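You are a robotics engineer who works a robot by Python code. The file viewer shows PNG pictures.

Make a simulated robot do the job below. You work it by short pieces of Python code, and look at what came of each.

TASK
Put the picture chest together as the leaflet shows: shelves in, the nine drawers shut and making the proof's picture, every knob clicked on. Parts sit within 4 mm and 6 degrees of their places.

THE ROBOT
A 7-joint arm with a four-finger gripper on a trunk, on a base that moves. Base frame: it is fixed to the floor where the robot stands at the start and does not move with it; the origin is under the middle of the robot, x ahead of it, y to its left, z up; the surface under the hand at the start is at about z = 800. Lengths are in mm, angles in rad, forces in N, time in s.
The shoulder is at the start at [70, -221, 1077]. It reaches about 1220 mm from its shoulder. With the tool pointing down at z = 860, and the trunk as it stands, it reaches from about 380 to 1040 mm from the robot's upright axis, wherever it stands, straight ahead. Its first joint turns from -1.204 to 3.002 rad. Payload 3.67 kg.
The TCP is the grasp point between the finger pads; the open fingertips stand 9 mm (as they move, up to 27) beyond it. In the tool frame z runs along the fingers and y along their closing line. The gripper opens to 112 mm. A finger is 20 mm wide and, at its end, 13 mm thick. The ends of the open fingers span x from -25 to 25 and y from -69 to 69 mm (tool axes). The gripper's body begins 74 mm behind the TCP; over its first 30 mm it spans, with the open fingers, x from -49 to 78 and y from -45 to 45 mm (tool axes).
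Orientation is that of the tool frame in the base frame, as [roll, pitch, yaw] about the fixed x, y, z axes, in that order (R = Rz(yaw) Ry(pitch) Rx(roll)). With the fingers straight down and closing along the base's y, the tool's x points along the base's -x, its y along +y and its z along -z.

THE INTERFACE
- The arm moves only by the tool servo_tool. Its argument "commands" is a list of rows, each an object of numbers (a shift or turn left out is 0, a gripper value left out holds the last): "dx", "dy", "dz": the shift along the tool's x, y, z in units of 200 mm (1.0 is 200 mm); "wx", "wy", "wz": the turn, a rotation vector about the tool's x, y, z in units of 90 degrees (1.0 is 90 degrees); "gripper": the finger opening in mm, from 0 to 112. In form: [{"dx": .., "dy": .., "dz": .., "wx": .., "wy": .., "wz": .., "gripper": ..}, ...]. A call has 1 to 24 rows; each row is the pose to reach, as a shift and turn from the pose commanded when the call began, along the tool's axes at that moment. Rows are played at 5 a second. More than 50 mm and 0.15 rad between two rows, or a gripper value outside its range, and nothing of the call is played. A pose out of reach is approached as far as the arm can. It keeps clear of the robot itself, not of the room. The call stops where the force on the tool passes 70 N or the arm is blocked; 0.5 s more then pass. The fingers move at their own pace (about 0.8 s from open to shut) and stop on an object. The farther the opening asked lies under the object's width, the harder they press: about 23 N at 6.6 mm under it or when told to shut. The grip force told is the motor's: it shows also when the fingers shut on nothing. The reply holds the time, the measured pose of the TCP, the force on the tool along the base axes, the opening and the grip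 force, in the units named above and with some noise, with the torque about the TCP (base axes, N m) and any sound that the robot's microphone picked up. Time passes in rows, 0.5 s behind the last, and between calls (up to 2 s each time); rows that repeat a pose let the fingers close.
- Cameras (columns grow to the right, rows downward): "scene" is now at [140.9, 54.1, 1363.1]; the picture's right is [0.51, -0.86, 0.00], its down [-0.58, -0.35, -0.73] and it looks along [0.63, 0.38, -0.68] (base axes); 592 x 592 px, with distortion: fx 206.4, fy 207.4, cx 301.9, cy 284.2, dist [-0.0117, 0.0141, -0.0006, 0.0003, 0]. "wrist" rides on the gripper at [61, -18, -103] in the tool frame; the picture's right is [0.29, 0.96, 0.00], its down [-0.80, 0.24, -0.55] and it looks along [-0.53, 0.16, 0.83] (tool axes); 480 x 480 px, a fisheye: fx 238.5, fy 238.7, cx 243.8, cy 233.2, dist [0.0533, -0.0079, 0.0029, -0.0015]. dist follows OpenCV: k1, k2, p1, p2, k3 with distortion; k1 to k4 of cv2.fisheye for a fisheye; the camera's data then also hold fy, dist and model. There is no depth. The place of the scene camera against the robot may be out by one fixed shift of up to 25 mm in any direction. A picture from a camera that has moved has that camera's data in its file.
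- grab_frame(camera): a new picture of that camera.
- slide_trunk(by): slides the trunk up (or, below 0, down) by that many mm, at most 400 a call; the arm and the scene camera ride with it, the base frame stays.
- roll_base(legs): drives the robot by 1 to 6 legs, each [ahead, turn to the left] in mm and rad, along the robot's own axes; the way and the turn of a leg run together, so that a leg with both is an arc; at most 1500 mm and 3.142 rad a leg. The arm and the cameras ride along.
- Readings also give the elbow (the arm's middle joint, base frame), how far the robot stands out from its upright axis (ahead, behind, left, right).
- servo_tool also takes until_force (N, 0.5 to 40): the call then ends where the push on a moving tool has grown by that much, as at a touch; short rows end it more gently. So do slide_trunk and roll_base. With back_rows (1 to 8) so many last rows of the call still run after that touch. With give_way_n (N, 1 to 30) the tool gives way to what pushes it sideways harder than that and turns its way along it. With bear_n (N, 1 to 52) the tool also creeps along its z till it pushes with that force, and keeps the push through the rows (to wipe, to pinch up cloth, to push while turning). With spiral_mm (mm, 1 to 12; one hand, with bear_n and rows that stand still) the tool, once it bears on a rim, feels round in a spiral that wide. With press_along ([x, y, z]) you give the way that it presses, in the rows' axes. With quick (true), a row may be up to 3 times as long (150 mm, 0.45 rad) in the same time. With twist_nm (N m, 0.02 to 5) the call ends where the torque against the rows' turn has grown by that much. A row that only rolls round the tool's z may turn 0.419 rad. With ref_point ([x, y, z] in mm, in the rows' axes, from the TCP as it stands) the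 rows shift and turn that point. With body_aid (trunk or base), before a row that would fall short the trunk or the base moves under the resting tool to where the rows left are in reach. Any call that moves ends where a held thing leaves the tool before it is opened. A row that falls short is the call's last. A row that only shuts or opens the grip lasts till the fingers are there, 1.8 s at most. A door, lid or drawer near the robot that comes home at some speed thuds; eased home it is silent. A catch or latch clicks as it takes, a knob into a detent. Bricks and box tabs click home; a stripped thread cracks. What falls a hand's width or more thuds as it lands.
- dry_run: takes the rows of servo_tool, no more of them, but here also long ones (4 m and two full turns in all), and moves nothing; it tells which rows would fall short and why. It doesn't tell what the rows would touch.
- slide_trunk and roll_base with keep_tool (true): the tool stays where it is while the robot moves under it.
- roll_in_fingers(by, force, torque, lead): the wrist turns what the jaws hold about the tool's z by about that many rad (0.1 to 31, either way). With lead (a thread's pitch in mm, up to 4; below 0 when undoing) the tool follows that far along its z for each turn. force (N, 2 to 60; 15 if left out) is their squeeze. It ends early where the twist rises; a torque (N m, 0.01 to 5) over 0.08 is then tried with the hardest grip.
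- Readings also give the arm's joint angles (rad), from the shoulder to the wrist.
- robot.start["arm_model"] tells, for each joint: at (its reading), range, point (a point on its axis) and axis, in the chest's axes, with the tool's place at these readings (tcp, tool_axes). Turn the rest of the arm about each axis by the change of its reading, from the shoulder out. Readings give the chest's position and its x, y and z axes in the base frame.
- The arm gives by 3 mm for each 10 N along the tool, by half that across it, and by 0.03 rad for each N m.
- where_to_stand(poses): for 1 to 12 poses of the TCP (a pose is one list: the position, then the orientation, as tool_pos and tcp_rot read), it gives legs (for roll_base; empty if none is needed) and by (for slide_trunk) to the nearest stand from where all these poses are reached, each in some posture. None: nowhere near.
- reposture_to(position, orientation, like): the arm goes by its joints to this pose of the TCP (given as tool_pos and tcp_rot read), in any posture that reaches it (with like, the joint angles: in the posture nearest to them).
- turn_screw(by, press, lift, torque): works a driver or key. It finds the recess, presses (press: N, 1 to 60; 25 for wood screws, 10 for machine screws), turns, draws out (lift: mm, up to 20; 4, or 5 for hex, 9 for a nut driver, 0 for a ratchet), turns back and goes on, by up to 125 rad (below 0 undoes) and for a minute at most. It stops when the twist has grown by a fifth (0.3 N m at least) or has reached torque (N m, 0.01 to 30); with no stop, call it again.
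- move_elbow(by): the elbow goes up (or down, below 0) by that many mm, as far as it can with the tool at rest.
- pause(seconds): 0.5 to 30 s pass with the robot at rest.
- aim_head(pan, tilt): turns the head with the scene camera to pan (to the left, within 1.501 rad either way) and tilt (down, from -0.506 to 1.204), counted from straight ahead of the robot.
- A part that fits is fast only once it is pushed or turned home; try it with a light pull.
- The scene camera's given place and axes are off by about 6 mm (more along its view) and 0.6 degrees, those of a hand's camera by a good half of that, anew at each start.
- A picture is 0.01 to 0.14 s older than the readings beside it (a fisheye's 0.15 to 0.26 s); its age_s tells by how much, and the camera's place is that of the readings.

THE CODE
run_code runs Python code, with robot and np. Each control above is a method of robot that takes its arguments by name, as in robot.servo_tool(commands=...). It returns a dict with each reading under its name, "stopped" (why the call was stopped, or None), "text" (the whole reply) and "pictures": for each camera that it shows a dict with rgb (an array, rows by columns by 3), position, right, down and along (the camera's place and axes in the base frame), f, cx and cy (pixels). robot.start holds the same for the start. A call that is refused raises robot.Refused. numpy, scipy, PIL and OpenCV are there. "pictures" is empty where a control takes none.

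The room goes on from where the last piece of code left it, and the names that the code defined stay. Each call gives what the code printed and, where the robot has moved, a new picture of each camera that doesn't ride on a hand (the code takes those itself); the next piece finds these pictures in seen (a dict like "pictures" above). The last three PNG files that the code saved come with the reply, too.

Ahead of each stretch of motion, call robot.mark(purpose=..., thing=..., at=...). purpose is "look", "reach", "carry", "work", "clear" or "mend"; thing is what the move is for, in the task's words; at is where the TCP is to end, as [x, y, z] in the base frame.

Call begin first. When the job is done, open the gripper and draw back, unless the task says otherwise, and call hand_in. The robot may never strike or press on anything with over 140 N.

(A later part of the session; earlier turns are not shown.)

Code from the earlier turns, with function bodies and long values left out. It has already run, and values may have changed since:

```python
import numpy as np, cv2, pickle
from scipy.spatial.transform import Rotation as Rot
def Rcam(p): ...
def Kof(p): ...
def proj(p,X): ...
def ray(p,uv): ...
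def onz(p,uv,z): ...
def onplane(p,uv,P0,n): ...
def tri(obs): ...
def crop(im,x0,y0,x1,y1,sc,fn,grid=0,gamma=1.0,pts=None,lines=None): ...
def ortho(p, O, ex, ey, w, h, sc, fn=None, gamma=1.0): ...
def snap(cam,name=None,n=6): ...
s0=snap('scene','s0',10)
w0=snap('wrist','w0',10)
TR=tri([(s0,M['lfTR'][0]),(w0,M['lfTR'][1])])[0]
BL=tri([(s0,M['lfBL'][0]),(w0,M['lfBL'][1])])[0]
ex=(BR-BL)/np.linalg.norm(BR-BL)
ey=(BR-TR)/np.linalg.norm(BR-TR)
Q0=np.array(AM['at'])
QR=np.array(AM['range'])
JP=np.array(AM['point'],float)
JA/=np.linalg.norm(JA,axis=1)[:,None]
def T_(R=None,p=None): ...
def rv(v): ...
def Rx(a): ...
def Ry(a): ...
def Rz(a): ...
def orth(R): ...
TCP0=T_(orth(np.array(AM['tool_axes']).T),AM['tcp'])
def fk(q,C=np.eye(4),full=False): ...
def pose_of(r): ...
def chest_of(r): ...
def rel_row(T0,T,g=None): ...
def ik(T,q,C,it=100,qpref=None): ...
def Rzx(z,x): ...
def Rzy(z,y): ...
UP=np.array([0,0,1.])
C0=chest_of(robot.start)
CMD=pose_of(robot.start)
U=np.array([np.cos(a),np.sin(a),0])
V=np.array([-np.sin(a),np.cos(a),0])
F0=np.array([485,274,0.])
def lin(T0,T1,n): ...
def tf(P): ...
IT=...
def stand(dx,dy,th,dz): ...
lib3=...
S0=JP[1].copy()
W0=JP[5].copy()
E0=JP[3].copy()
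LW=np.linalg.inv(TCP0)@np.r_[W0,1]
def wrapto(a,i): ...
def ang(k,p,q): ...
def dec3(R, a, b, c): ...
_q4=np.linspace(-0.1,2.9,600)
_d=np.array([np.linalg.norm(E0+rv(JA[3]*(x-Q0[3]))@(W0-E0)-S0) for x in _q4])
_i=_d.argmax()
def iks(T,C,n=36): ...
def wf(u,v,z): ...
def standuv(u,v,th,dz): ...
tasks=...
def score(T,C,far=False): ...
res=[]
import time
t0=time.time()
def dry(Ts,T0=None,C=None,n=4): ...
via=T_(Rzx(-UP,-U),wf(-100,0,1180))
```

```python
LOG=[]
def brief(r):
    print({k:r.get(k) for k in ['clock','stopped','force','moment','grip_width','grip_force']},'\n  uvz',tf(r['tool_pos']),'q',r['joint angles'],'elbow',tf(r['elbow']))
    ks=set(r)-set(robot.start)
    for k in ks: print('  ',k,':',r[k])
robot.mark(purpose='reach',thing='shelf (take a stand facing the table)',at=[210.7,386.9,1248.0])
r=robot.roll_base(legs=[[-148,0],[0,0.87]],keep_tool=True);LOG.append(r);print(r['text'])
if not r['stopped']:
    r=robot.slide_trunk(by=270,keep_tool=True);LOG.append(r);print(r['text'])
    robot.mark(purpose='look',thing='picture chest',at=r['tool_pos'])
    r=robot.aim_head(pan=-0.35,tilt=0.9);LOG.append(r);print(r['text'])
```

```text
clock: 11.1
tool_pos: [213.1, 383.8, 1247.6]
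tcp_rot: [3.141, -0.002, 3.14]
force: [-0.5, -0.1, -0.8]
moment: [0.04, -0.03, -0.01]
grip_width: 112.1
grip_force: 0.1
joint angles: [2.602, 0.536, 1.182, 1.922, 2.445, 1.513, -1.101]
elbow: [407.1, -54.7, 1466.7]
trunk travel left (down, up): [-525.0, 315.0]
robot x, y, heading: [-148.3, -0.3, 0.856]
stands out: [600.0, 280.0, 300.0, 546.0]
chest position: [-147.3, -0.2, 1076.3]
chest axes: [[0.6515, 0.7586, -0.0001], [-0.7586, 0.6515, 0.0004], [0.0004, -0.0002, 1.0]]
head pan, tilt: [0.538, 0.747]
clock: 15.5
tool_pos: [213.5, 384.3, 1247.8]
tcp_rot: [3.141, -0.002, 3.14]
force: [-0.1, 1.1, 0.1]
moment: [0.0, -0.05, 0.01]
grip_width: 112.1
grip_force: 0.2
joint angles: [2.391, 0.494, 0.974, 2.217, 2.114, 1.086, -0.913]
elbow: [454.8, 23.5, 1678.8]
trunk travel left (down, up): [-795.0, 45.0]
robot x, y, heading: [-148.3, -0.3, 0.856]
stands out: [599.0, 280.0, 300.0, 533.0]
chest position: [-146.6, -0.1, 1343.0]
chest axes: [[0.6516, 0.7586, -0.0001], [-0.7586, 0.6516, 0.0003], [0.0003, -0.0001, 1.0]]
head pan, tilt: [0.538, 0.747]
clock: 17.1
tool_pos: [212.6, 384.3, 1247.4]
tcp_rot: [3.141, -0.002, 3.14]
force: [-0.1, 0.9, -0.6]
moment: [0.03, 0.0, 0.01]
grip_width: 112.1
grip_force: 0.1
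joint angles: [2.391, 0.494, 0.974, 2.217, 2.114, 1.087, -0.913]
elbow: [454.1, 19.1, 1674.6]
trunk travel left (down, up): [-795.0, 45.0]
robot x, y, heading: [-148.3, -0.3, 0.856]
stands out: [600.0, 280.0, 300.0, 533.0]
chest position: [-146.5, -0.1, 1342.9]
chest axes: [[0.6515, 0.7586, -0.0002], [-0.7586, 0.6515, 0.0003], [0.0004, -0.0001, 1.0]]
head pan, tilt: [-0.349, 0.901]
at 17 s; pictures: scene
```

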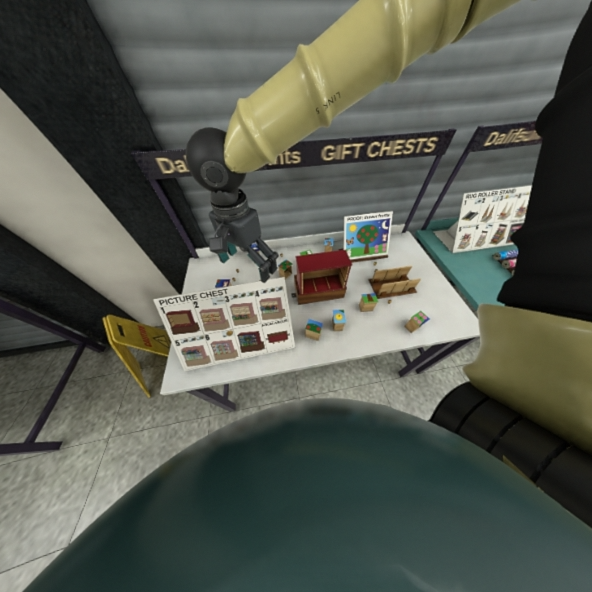

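```python
s1=snap('scene','s1',10);w1=snap('wrist','w1',6)
print({k:v for k,v in s1.items() if k!='rgb'});print({k:v for k,v in w1.items() if k!='rgb'})
crop(s1['rgb'],170,110,330,320,6,'a.png',10,0.7)
crop(s1['rgb'],260,200,480,360,6,'b.png',10,0.8)
print([robot.grab_frame(camera='wrist')['pictures']['wrist']['position'] for i in range(4)])
```

```text
{'position': array([ -31.3,   84.4, 1614.5]), 'right': array([ 0.49, -0.87, -0.  ]), 'down': array([-0.68, -0.38, -0.62]), 'along': array([ 0.54,  0.3 , -0.78]), 'f': 206.4, 'cx': 301.9, 'cy': 284.2, 'fy': 207.4, 'dist': array([-0.01,  0.01, -0.  ,  0.  ,  0.  ]), 'model': 'radial', 'age_s': 0.034}
{'position': array([ 152.1,  365. , 1348.9]), 'right': array([-0.29,  0.96,  0.  ]), 'down': array([0.8 , 0.24, 0.55]), 'along': array([ 0.53,  0.16, -0.83]), 'f': 238.5, 'cx': 243.8, 'cy': 233.2, 'fy': 238.7, 'dist': array([ 0.05, -0.01,  0.  , -0.  ]), 'model': 'fisheye', 'age_s': 0.245}
[array([ 152.1,  365. , 1348.9]), array([ 152.1,  365. , 1348.9]), array([ 152.1,  365. , 1348.9]), array([ 152.1,  365. , 1348.9])]
at 17 s; pictures: a.png, b.png
```

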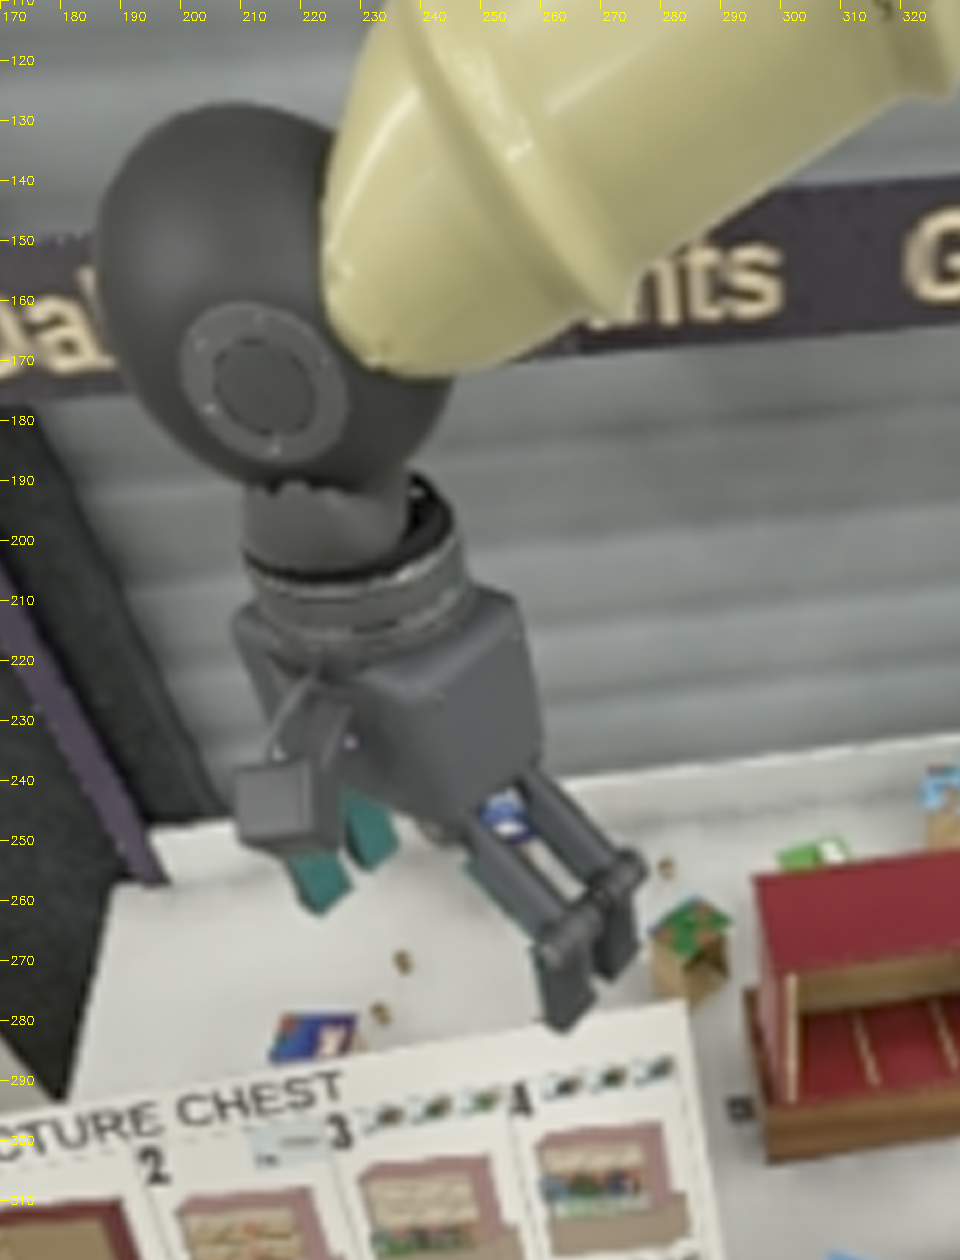

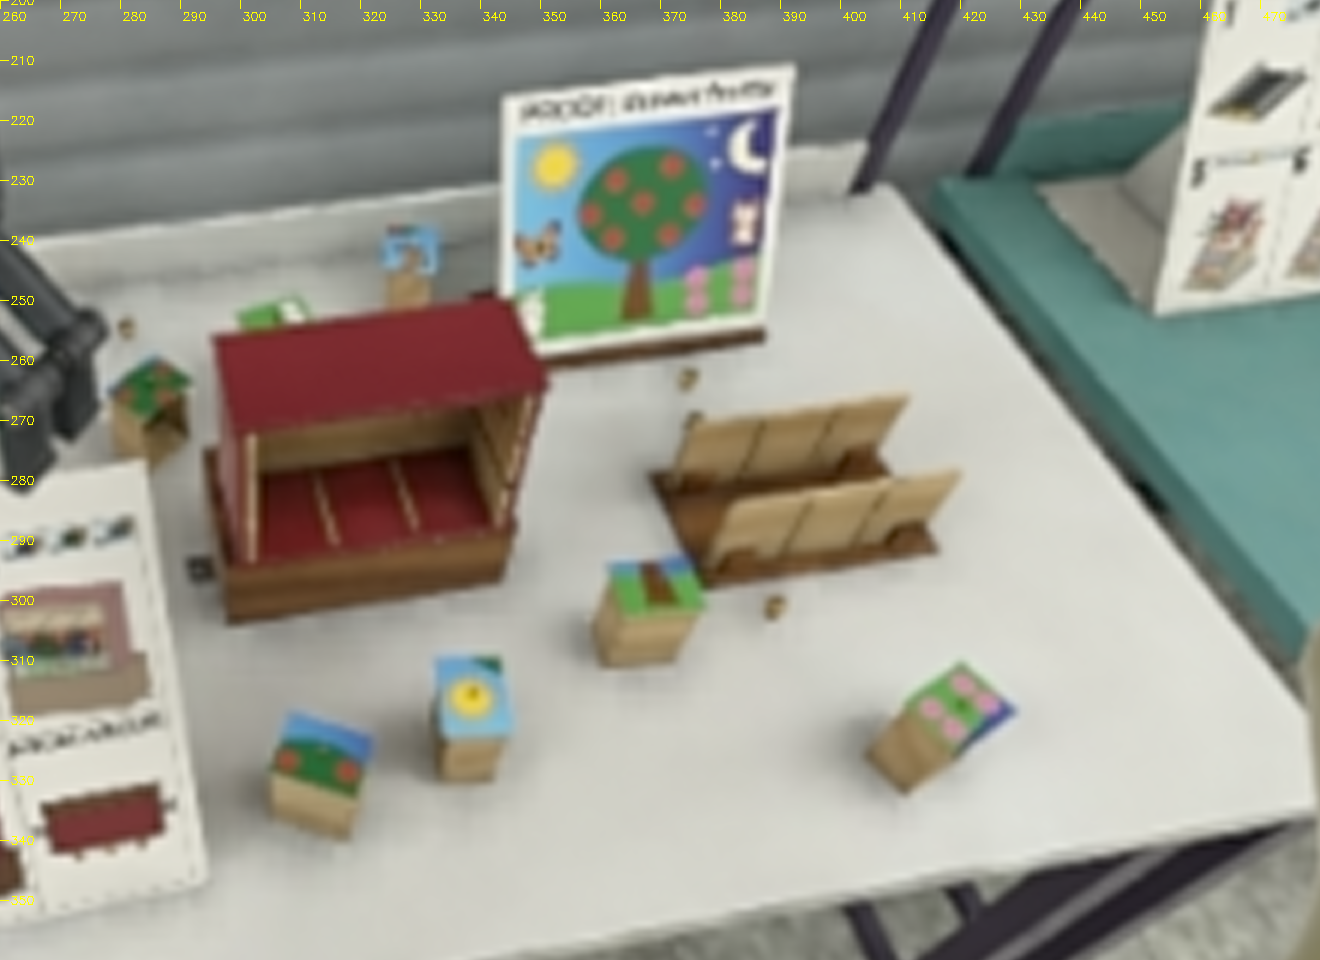

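```python
lib4=r'''
from scipy.spatial.transform import Slerp
def dist2(A,B): return np.linalg.norm(A[:3,3]-B[:3,3]),np.linalg.norm(Rot.from_matrix(A[:3,:3].T@B[:3,:3]).as_rotvec())
def mkpath(T0,Ts,gs=None,g0=None,v=44,w=0.135,blend=1.0,ease=(0.55,0.3)):
    """rounded polyline; v (mm per row) may be a list, one per leg. returns poses, grips"""
    W=[T0]+list(Ts);n=len(Ts);vs=np.broadcast_to(v,n);ws=np.broadcast_to(w,n)
    c=[max(dist2(W[i],W[i+1])[0]/vs[i],dist2(W[i],W[i+1])[1]/ws[i],1e-3) for i in range(n)]
    s=np.r_[0,np.cumsum(c)];L=s[-1]
    P=np.array([t[:3,3] for t in W]);sl=Slerp(s,Rot.from_matrix([t[:3,:3] for t in W]))
    # timing with eased ends
    N=int(np.ceil(L));
    while True:
        sp=np.ones(N)
        if N>=3: sp[0]=ease[0];sp[-1]=ease[1];sp[-2]=min(sp[-2],(1+ease[1])/2+0.05)
        if sp.sum()>=L-1e-9:break
        N+=1
    ss=np.cumsum(sp)/sp.sum()*L;ss[-1]=L
    out=[];G=[]
    if gs is not None:
        gl=[g0]
        for g in gs: gl.append(gl[-1] if g is None else g)
    for x in ss:
        b=min(blend,x,L-x);xs=np.clip(x+np.linspace(-b,b,9),0,L)
        p=np.array([np.interp(xs,s,P[:,k]).mean() for k in range(3)])
        out.append(T_(sl(xs).mean().as_matrix(),p))
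        G.append(None if gs is None else float(np.interp(x,s,gl)))
    return out,G
class St: pass
ST=St()
def play(Ts,G=None,show=True,**kw):
    G=[None]*len(Ts) if G is None else G
    nch=int(np.ceil(len(Ts)/24));k=int(np.ceil(len(Ts)/nch))
    for i in range(0,len(Ts),k):
        rows=[rel_row(ST.cmd,t,g) for t,g in zip(Ts[i:i+k],G[i:i+k])]
        r=robot.servo_tool(commands=rows,**kw);LOG.append(r);ST.r=r
        gg=[g for g in G[i:i+k] if g is not None]
        if gg:ST.g=gg[-1]
        ST.cmd=Ts[i:i+k][-1].copy()
        if r['stopped'] or any(x in kw for x in('give_way_n','bear_n')) or 'short' in r['text']:
            ST.cmd=handpose();ST.resync=True
            if r['stopped'] or 'short' in r['text']:break
    if show:brief(r)
    return r
def campose(p): return T_(orth(Rcam(p)),p['position'])
def handpose(p=None):
    if p is None:p=robot.grab_frame(camera='wrist')['pictures']['wrist']
    return campose(p)@np.linalg.inv(XG)
def dryp(Ts):
    idx=np.unique(np.round(np.linspace(0,len(Ts)-1,min(24,len(Ts)))).astype(int))
    try:return robot.dry_run(commands=[rel_row(ST.cmd,Ts[i]) for i in idx])['text']
    except robot.Refused as e:return 'REF '+str(e)
def boxpts(x0,x1,y0,y1,z0,z1,st=10):
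    g=[np.linspace(a,b,max(2,int(np.ceil((b-a)/st))+1)) for a,b in((x0,x1),(y0,y1),(z0,z1))]
    P=np.array(np.meshgrid(*g,indexing='ij')).reshape(3,-1).T
    m=(P[:,0]==x0)|(P[:,0]==x1)|(P[:,1]==y0)|(P[:,1]==y1)|(P[:,2]==z0)|(P[:,2]==z1)
    return P[m]
_rs=np.random.RandomState(0);_sp=_rs.randn(200,3);_sp/=np.linalg.norm(_sp,axis=1)[:,None]
def tipz(g): return np.interp(g,[0,20,40,60,80,100,112],[27,27,25.5,23,19,13,9])
def handpts(g):
    tz=tipz(g);h=g/2
    d=dict(body=boxpts(-49,45,-45,45,-150,-74),cam=boxpts(40,82,-38,5,-135,-85),wrist=np.r_[_sp*56+[0,0,-221.5],boxpts(-35,35,-35,35,-190,-150,14)],
      tips=np.r_[boxpts(-25,25,h,h+13,tz-36,tz,6),boxpts(-25,25,-h-13,-h,tz-36,tz,6)])
    L=[]
    for s in np.linspace(0,1,6):
        y=(h+20)*(1-s)+42*s;z=(tz-36)*(1-s)-74*s
        for x in(-27,0,27):L+=[[x,y,z],[x,-y,z]]
    d['links']=np.array(L)
    return d
OBS={}
def obox(name,c,R,half): OBS[name]=(np.asarray(c,float),np.asarray(R,float),np.asarray(half,float))
def sdbox(P,o):
    q=np.abs((P-o[0])@o[1])-o[2];return np.linalg.norm(np.maximum(q,0),axis=1)+np.minimum(q.max(1),0)
def clear(Ts,G=None,held=None,skip=(),lim=25):
    best={};g=ST.g
    for i,T in enumerate(Ts):
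        if G is not None and G[i] is not None:g=G[i]
        H=handpts(g)
        if held is not None:H['held']=held
        for hn,P in H.items():
            Pw=P@T[:3,:3].T+T[:3,3]
            for on,o in OBS.items():
                if on in skip or (hn,on) in skip:continue
                d=sdbox(Pw,o).min()
                if d<lim and d<best.get((hn,on),(1e9,))[0]:best[(hn,on)]=(round(float(d),1),i)
    return sorted([(v[0],k[0],k[1],v[1]) for k,v in best.items()])
'''
open('lib4.py','w').write(lib4);exec(lib4)
# tool -> given camera transform, from the readings so far
A=[np.linalg.inv(pose_of(r))@campose(w1) for r in LOG[1:3]]+[np.linalg.inv(pose_of(robot.start))@campose(w0),np.linalg.inv(T_(TCP0[:3,:3],TCP0[:3,3]+[0,-.3,1076.7]))@campose(w0)]
for x in A:print(x[:3,3],Rot.from_matrix(x[:3,:3]).as_rotvec()*1000)
XG=T_(Rot.from_matrix([x[:3,:3] for x in A]).mean().as_matrix(),np.mean([x[:3,3] for x in A],0))
ST.cmd=handpose(w1);ST.g=112;ST.r=LOG[-1]
RT=np.array([U,V,UP]).T
obox('table',wf(50,0,750),RT,[340,660,50]);obox('rail',wf(410,0,820),RT,[20,660,40]);obox('wall',wf(520,0,1000),RT,[90,900,1000])
obox('chest',wf(42,0,915),RT,[47,112,116]);obox('plinth',wf(58,0,838),RT,[62,112,38])
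n=np.cross(ex,ey);obox('leaflet',(TR+BL)/2,orth(np.array([ex,ey,n]).T),[216,156,4])
obox('leafback',(TR+BL)/2*[1,1,0]+U*60+[0,0,810],orth(np.array([ex,np.cross(UP,ex),UP]).T),[216,120,10])
obox('proof',wf(275,-300,930),RT@Rz(-0.25),[50,145,130])
obox('rack',wf(35,-375,812),RT,[70,105,14]);obox('shelfA',wf(-6,-373,840),RT,[4,100,40]);obox('shelfB',wf(77,-375,840),RT,[4,100,40])
for k in ['topmid','sun','trunk','flowers','moon','mid','rabbit','butterfly','owl']: obox(k,IT[k]*[1,1,0]+[0,0,840],RT,[36,36,40])
P1=T_(Rzx(-UP,-U),wf(-125,70,1110));P2=T_(Rzx(-UP,-U*.8+V*.6),wf(-90,-90,1030));P3=T_(Rzx(-UP,V),wf(-10,-373,960))
Ts,G=mkpath(ST.cmd,[T_(Rzx(-UP,-U*.95+V*.3),wf(-135,150,1170)),P1]);print(len(Ts),dryp(Ts),clear(Ts,lim=60))
Tall,_=mkpath(P1,[P2,P3]);print(len(Tall),dryp(Ts+Tall),clear(Tall,lim=60))
```

```text
[  61.57  -19.34 -100.99] [-502.5  -374.58 1240.56]
[  60.67  -19.34 -101.39] [-502.5  -374.58 1240.56]
[  61.31  -19.9  -100.45] [-503.35 -376.74 1238.68]
[  61.09  -19.39 -101.11] [-503.09 -375.34 1238.24]
7 every row is in reach []
14 every row is in reach [(3.8, 'tips', 'chest', 6), (12.7, 'links', 'chest', 6)]
at 17 s; pictures: scene
```

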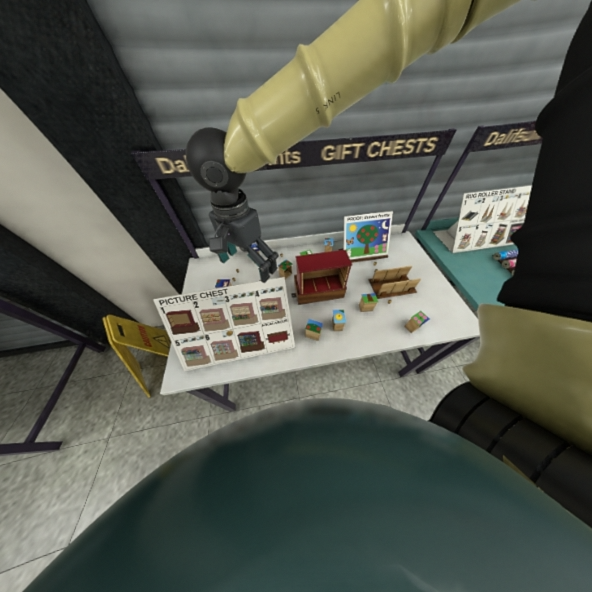

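```python
robot.mark(purpose='reach',thing='shelf (passing the chest front)',at=P1[:3,3].tolist())
r=play(Ts,G)
def look(name,n=5,show=True,sc=2.6,fn='a.png'):
    p=snap('wrist',name,n);p['hand']=handpose(p);p['read']=ST.r;p['cmd']=ST.cmd.copy()
    if show:
        crop(p['rgb'],0,0,480,400,sc,fn,20,0.8)
        D=np.linalg.inv(ST.cmd)@p['hand'];print(name,'hand-cmd',D[:3,3],Rot.from_matrix(D[:3,:3]).as_rotvec()*1000,'mrad')
    return p
w2=look('w2')
```

```text
{'clock': 19.5, 'stopped': None, 'force': [0.2, -0.2, -1.0], 'moment': [-0.02, 0.03, -0.03], 'grip_width': 112.1, 'grip_force': 0.0} 
  uvz [-125.     71.29 1111.8 ] q [2.278, 0.878, 0.717, 2.384, 1.696, 1.087, -1.686] elbow [-209.18 -344.78 1555.  ]
   joints allow a turn about the tool's z of : [5.585, -1.222]
w2 hand-cmd [-0.04  2.09 -1.78] [1.88 3.32 1.21] mrad
at 20 s; pictures: scene, a.png
```

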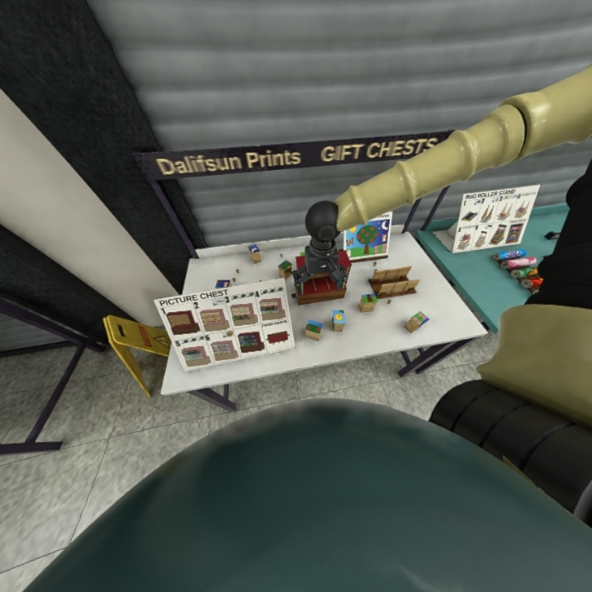

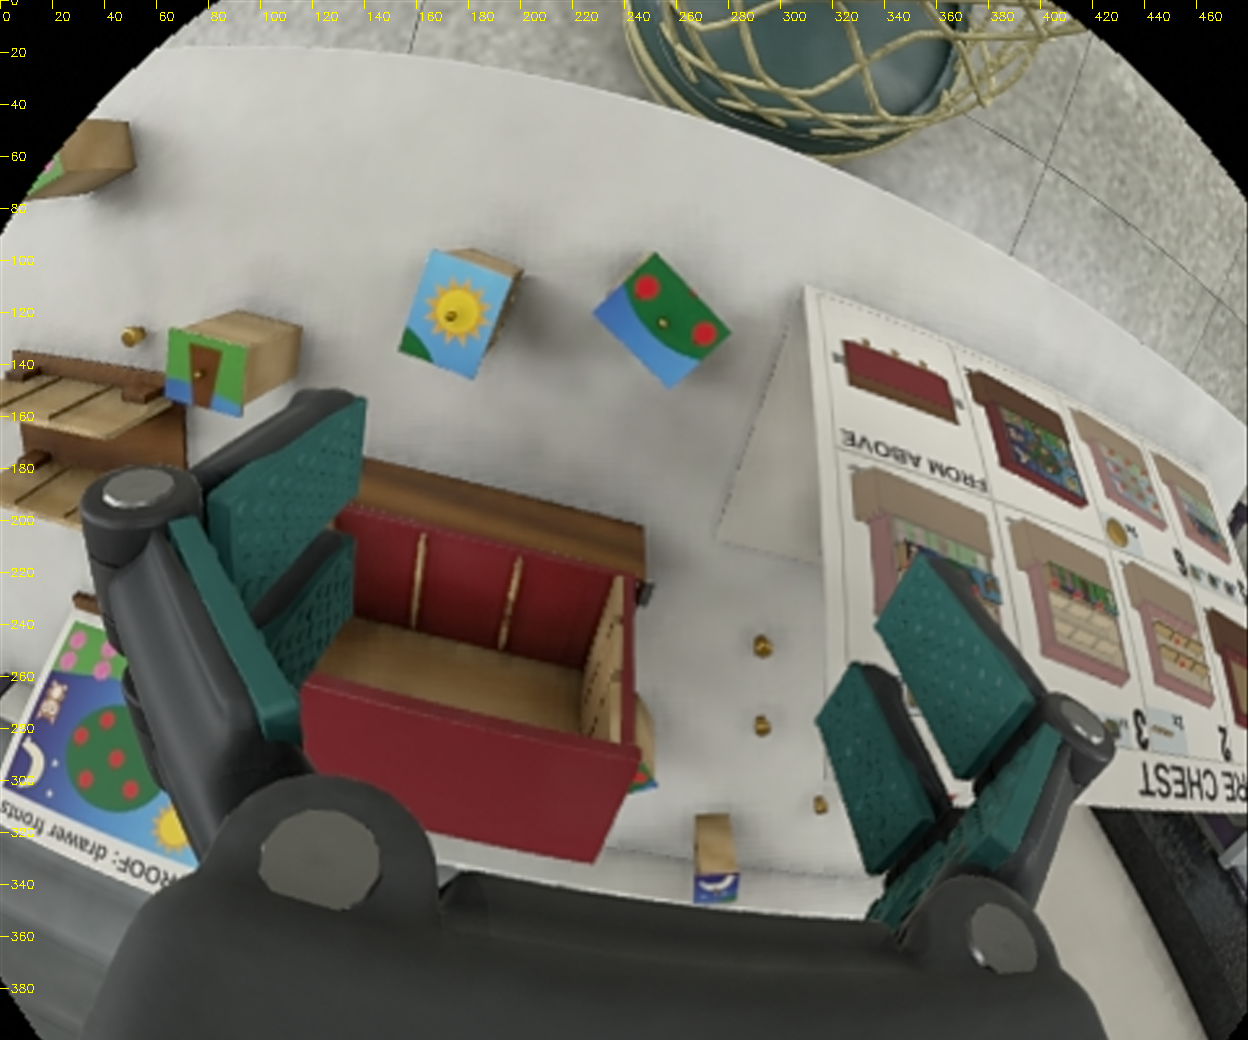

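```python
ST.cmd=handpose(w2)
for uv in [(293.5,248.5),(293,279),(315.5,309.5),(51,129.5)]: print(tf(onz(w2,uv,810)))
P2=T_(Rzx(-UP+0.15*U,-U*.95+V*.2),wf(-105,-50,1010))
Ts,G=mkpath(ST.cmd,[P2]);print(len(Ts),dryp(Ts),clear(Ts,lim=60))
robot.mark(purpose='reach',thing='shelf (passing the chest front)',at=P2[:3,3].tolist())
r=play(Ts,G)
w3=look('w3')
```

```text
[ 75.89 241.53 810.  ]
[160.1  277.67 810.  ]
[252.94 389.41 810.  ]
[ -54.83 -301.77  810.  ]
6 every row is in reach []
{'clock': 21.1, 'stopped': None, 'force': [0.0, 0.7, 0.6], 'moment': [-0.01, 0.0, 0.01], 'grip_width': 112.1, 'grip_force': 0.1} 
  uvz [-104.32  -51.25 1008.5 ] q [2.246, 1.159, 0.475, 2.391, 1.239, 1.038, -1.552] elbow [-282.88 -447.71 1461.6 ]
   joints allow a turn about the tool's z of : [4.538, -4.538]
w3 hand-cmd [ 0.11 -0.11  1.7 ] [-3.98  1.22 -5.56] mrad
at 21 s; pictures: scene, a.png
```

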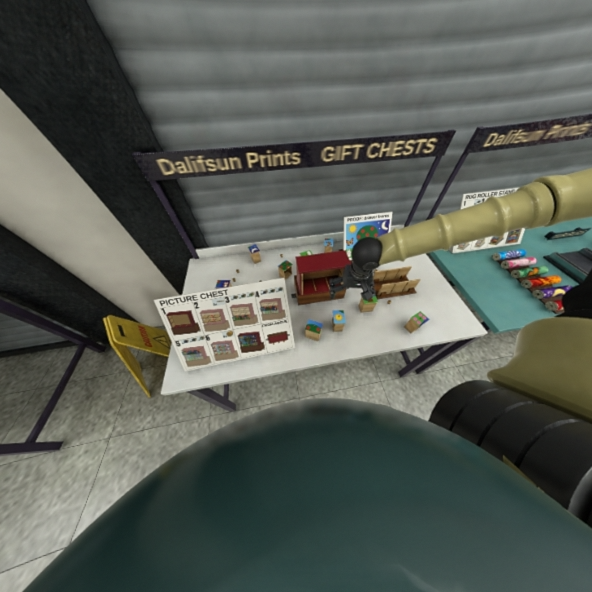

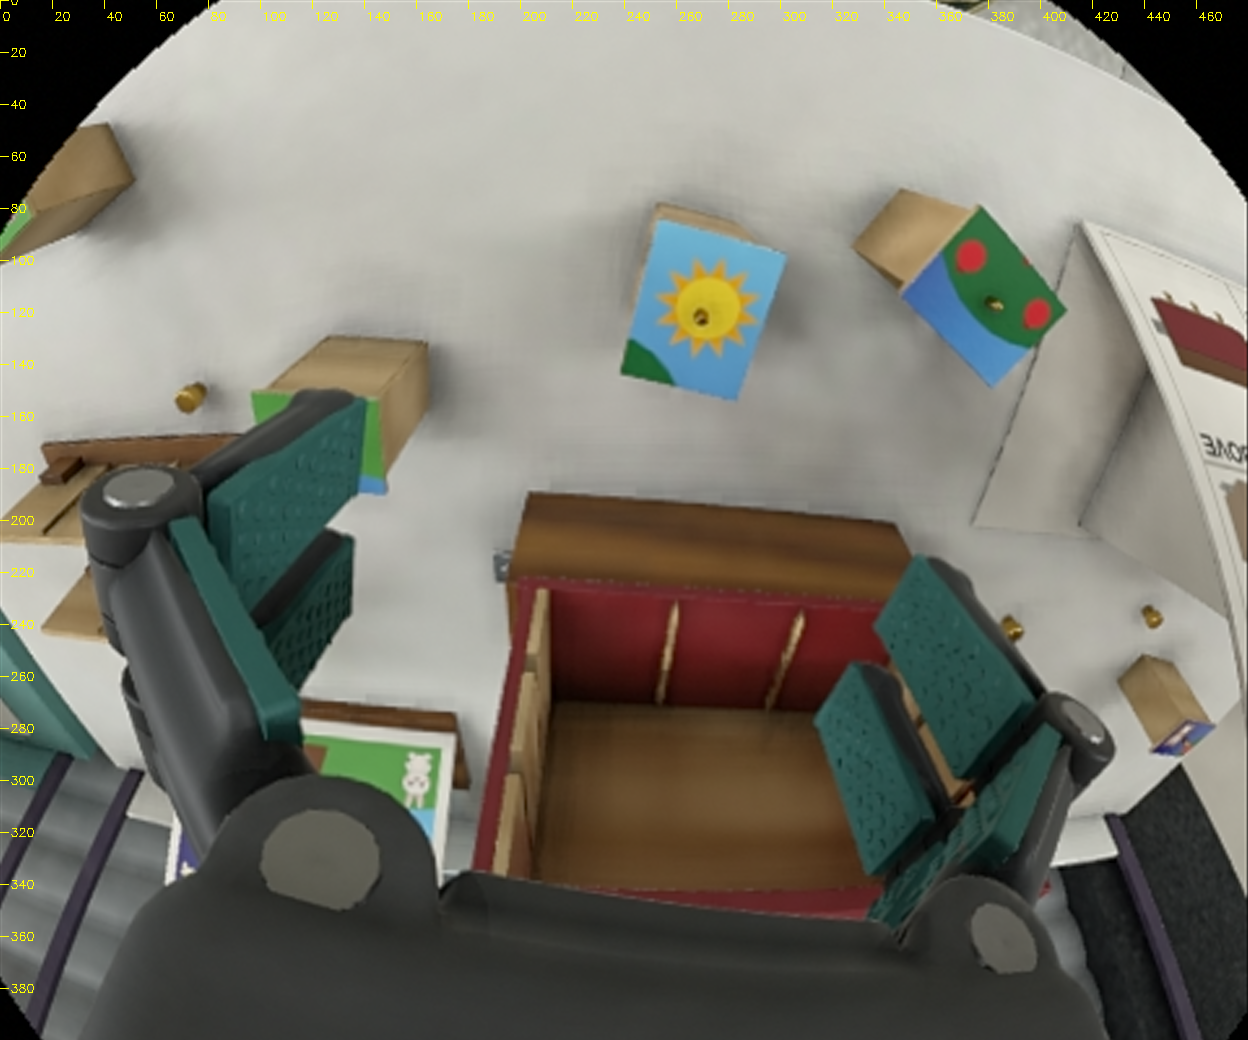

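```python
print(tf(onz(w3,(443,237),810)),tf(onz(w3,(389.5,242),810)),tf(onz(w3,(73.5,153),810)))
ST.cmd=handpose(w3)
P3=T_(Rzx(-UP,V),wf(0,-368,960))
Ts,G=mkpath(ST.cmd,[T_(Rzx(-UP,-U*.6+V*.8),wf(-95,-200,1000)),P3]);print(len(Ts),dryp(Ts),clear(Ts,lim=60))
robot.mark(purpose='reach',thing='shelf',at=P3[:3,3].tolist())
r=play(Ts,G)
w4=look('w4')
```

```text
[ 48.31 371.65 810.  ] [ 73.08 237.43 810.  ] [ -56.52 -299.62  810.  ]
12 every row is in reach [(27.4, 'links', 'chest', 3), (31.2, 'tips', 'chest', 3)]
{'clock': 24.9, 'stopped': None, 'force': [-0.1, 0.3, 0.1], 'moment': [0.01, 0.01, 0.03], 'grip_width': 112.1, 'grip_force': 0.1} 
  uvz [   0.67 -367.7   962.  ] q [2.44, 1.566, 0.38, 1.834, 1.475, 1.262, -1.114] elbow [-430.03 -521.98 1338.4 ]
   joints allow a turn about the tool's z of : [4.014, -1.745]
w4 hand-cmd [-0.57  1.03 -1.85] [-5.36 -3.69  1.83] mrad
at 25 s; pictures: scene, a.png
```

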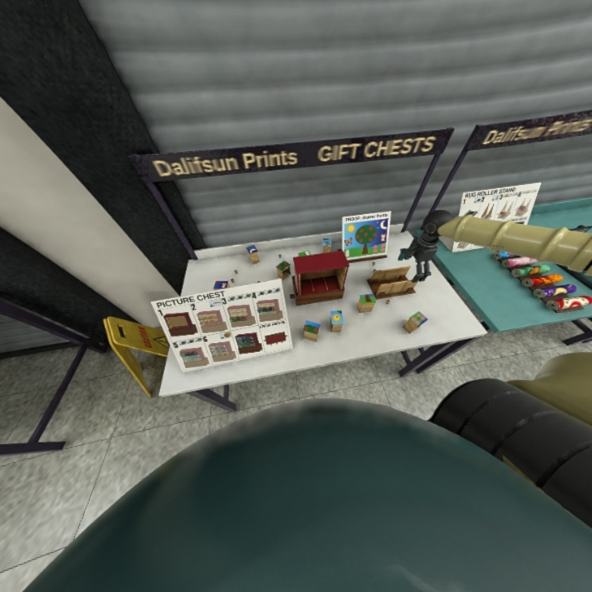

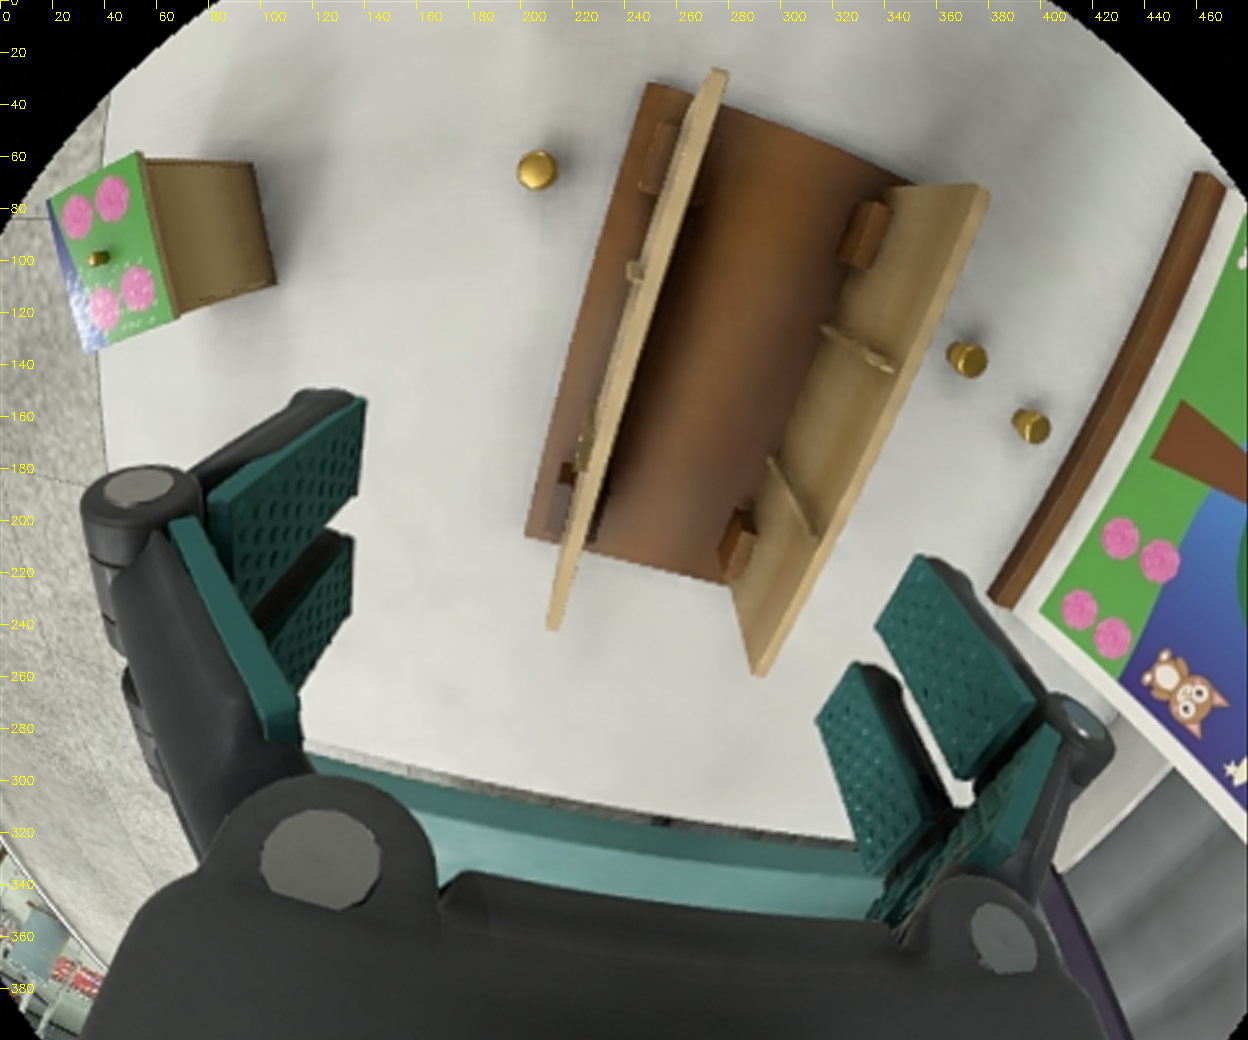

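```python
crop(w3['rgb'],170,175,380,360,6,'a.png',10,0.7)
crop(w2['rgb'],105,165,270,340,7,'b.png',10,0.7)
crop(w4['rgb'],185,15,410,270,5,'c.png',10,0.8)
```

```text
at 25 s; pictures: a.png, b.png, c.png
```

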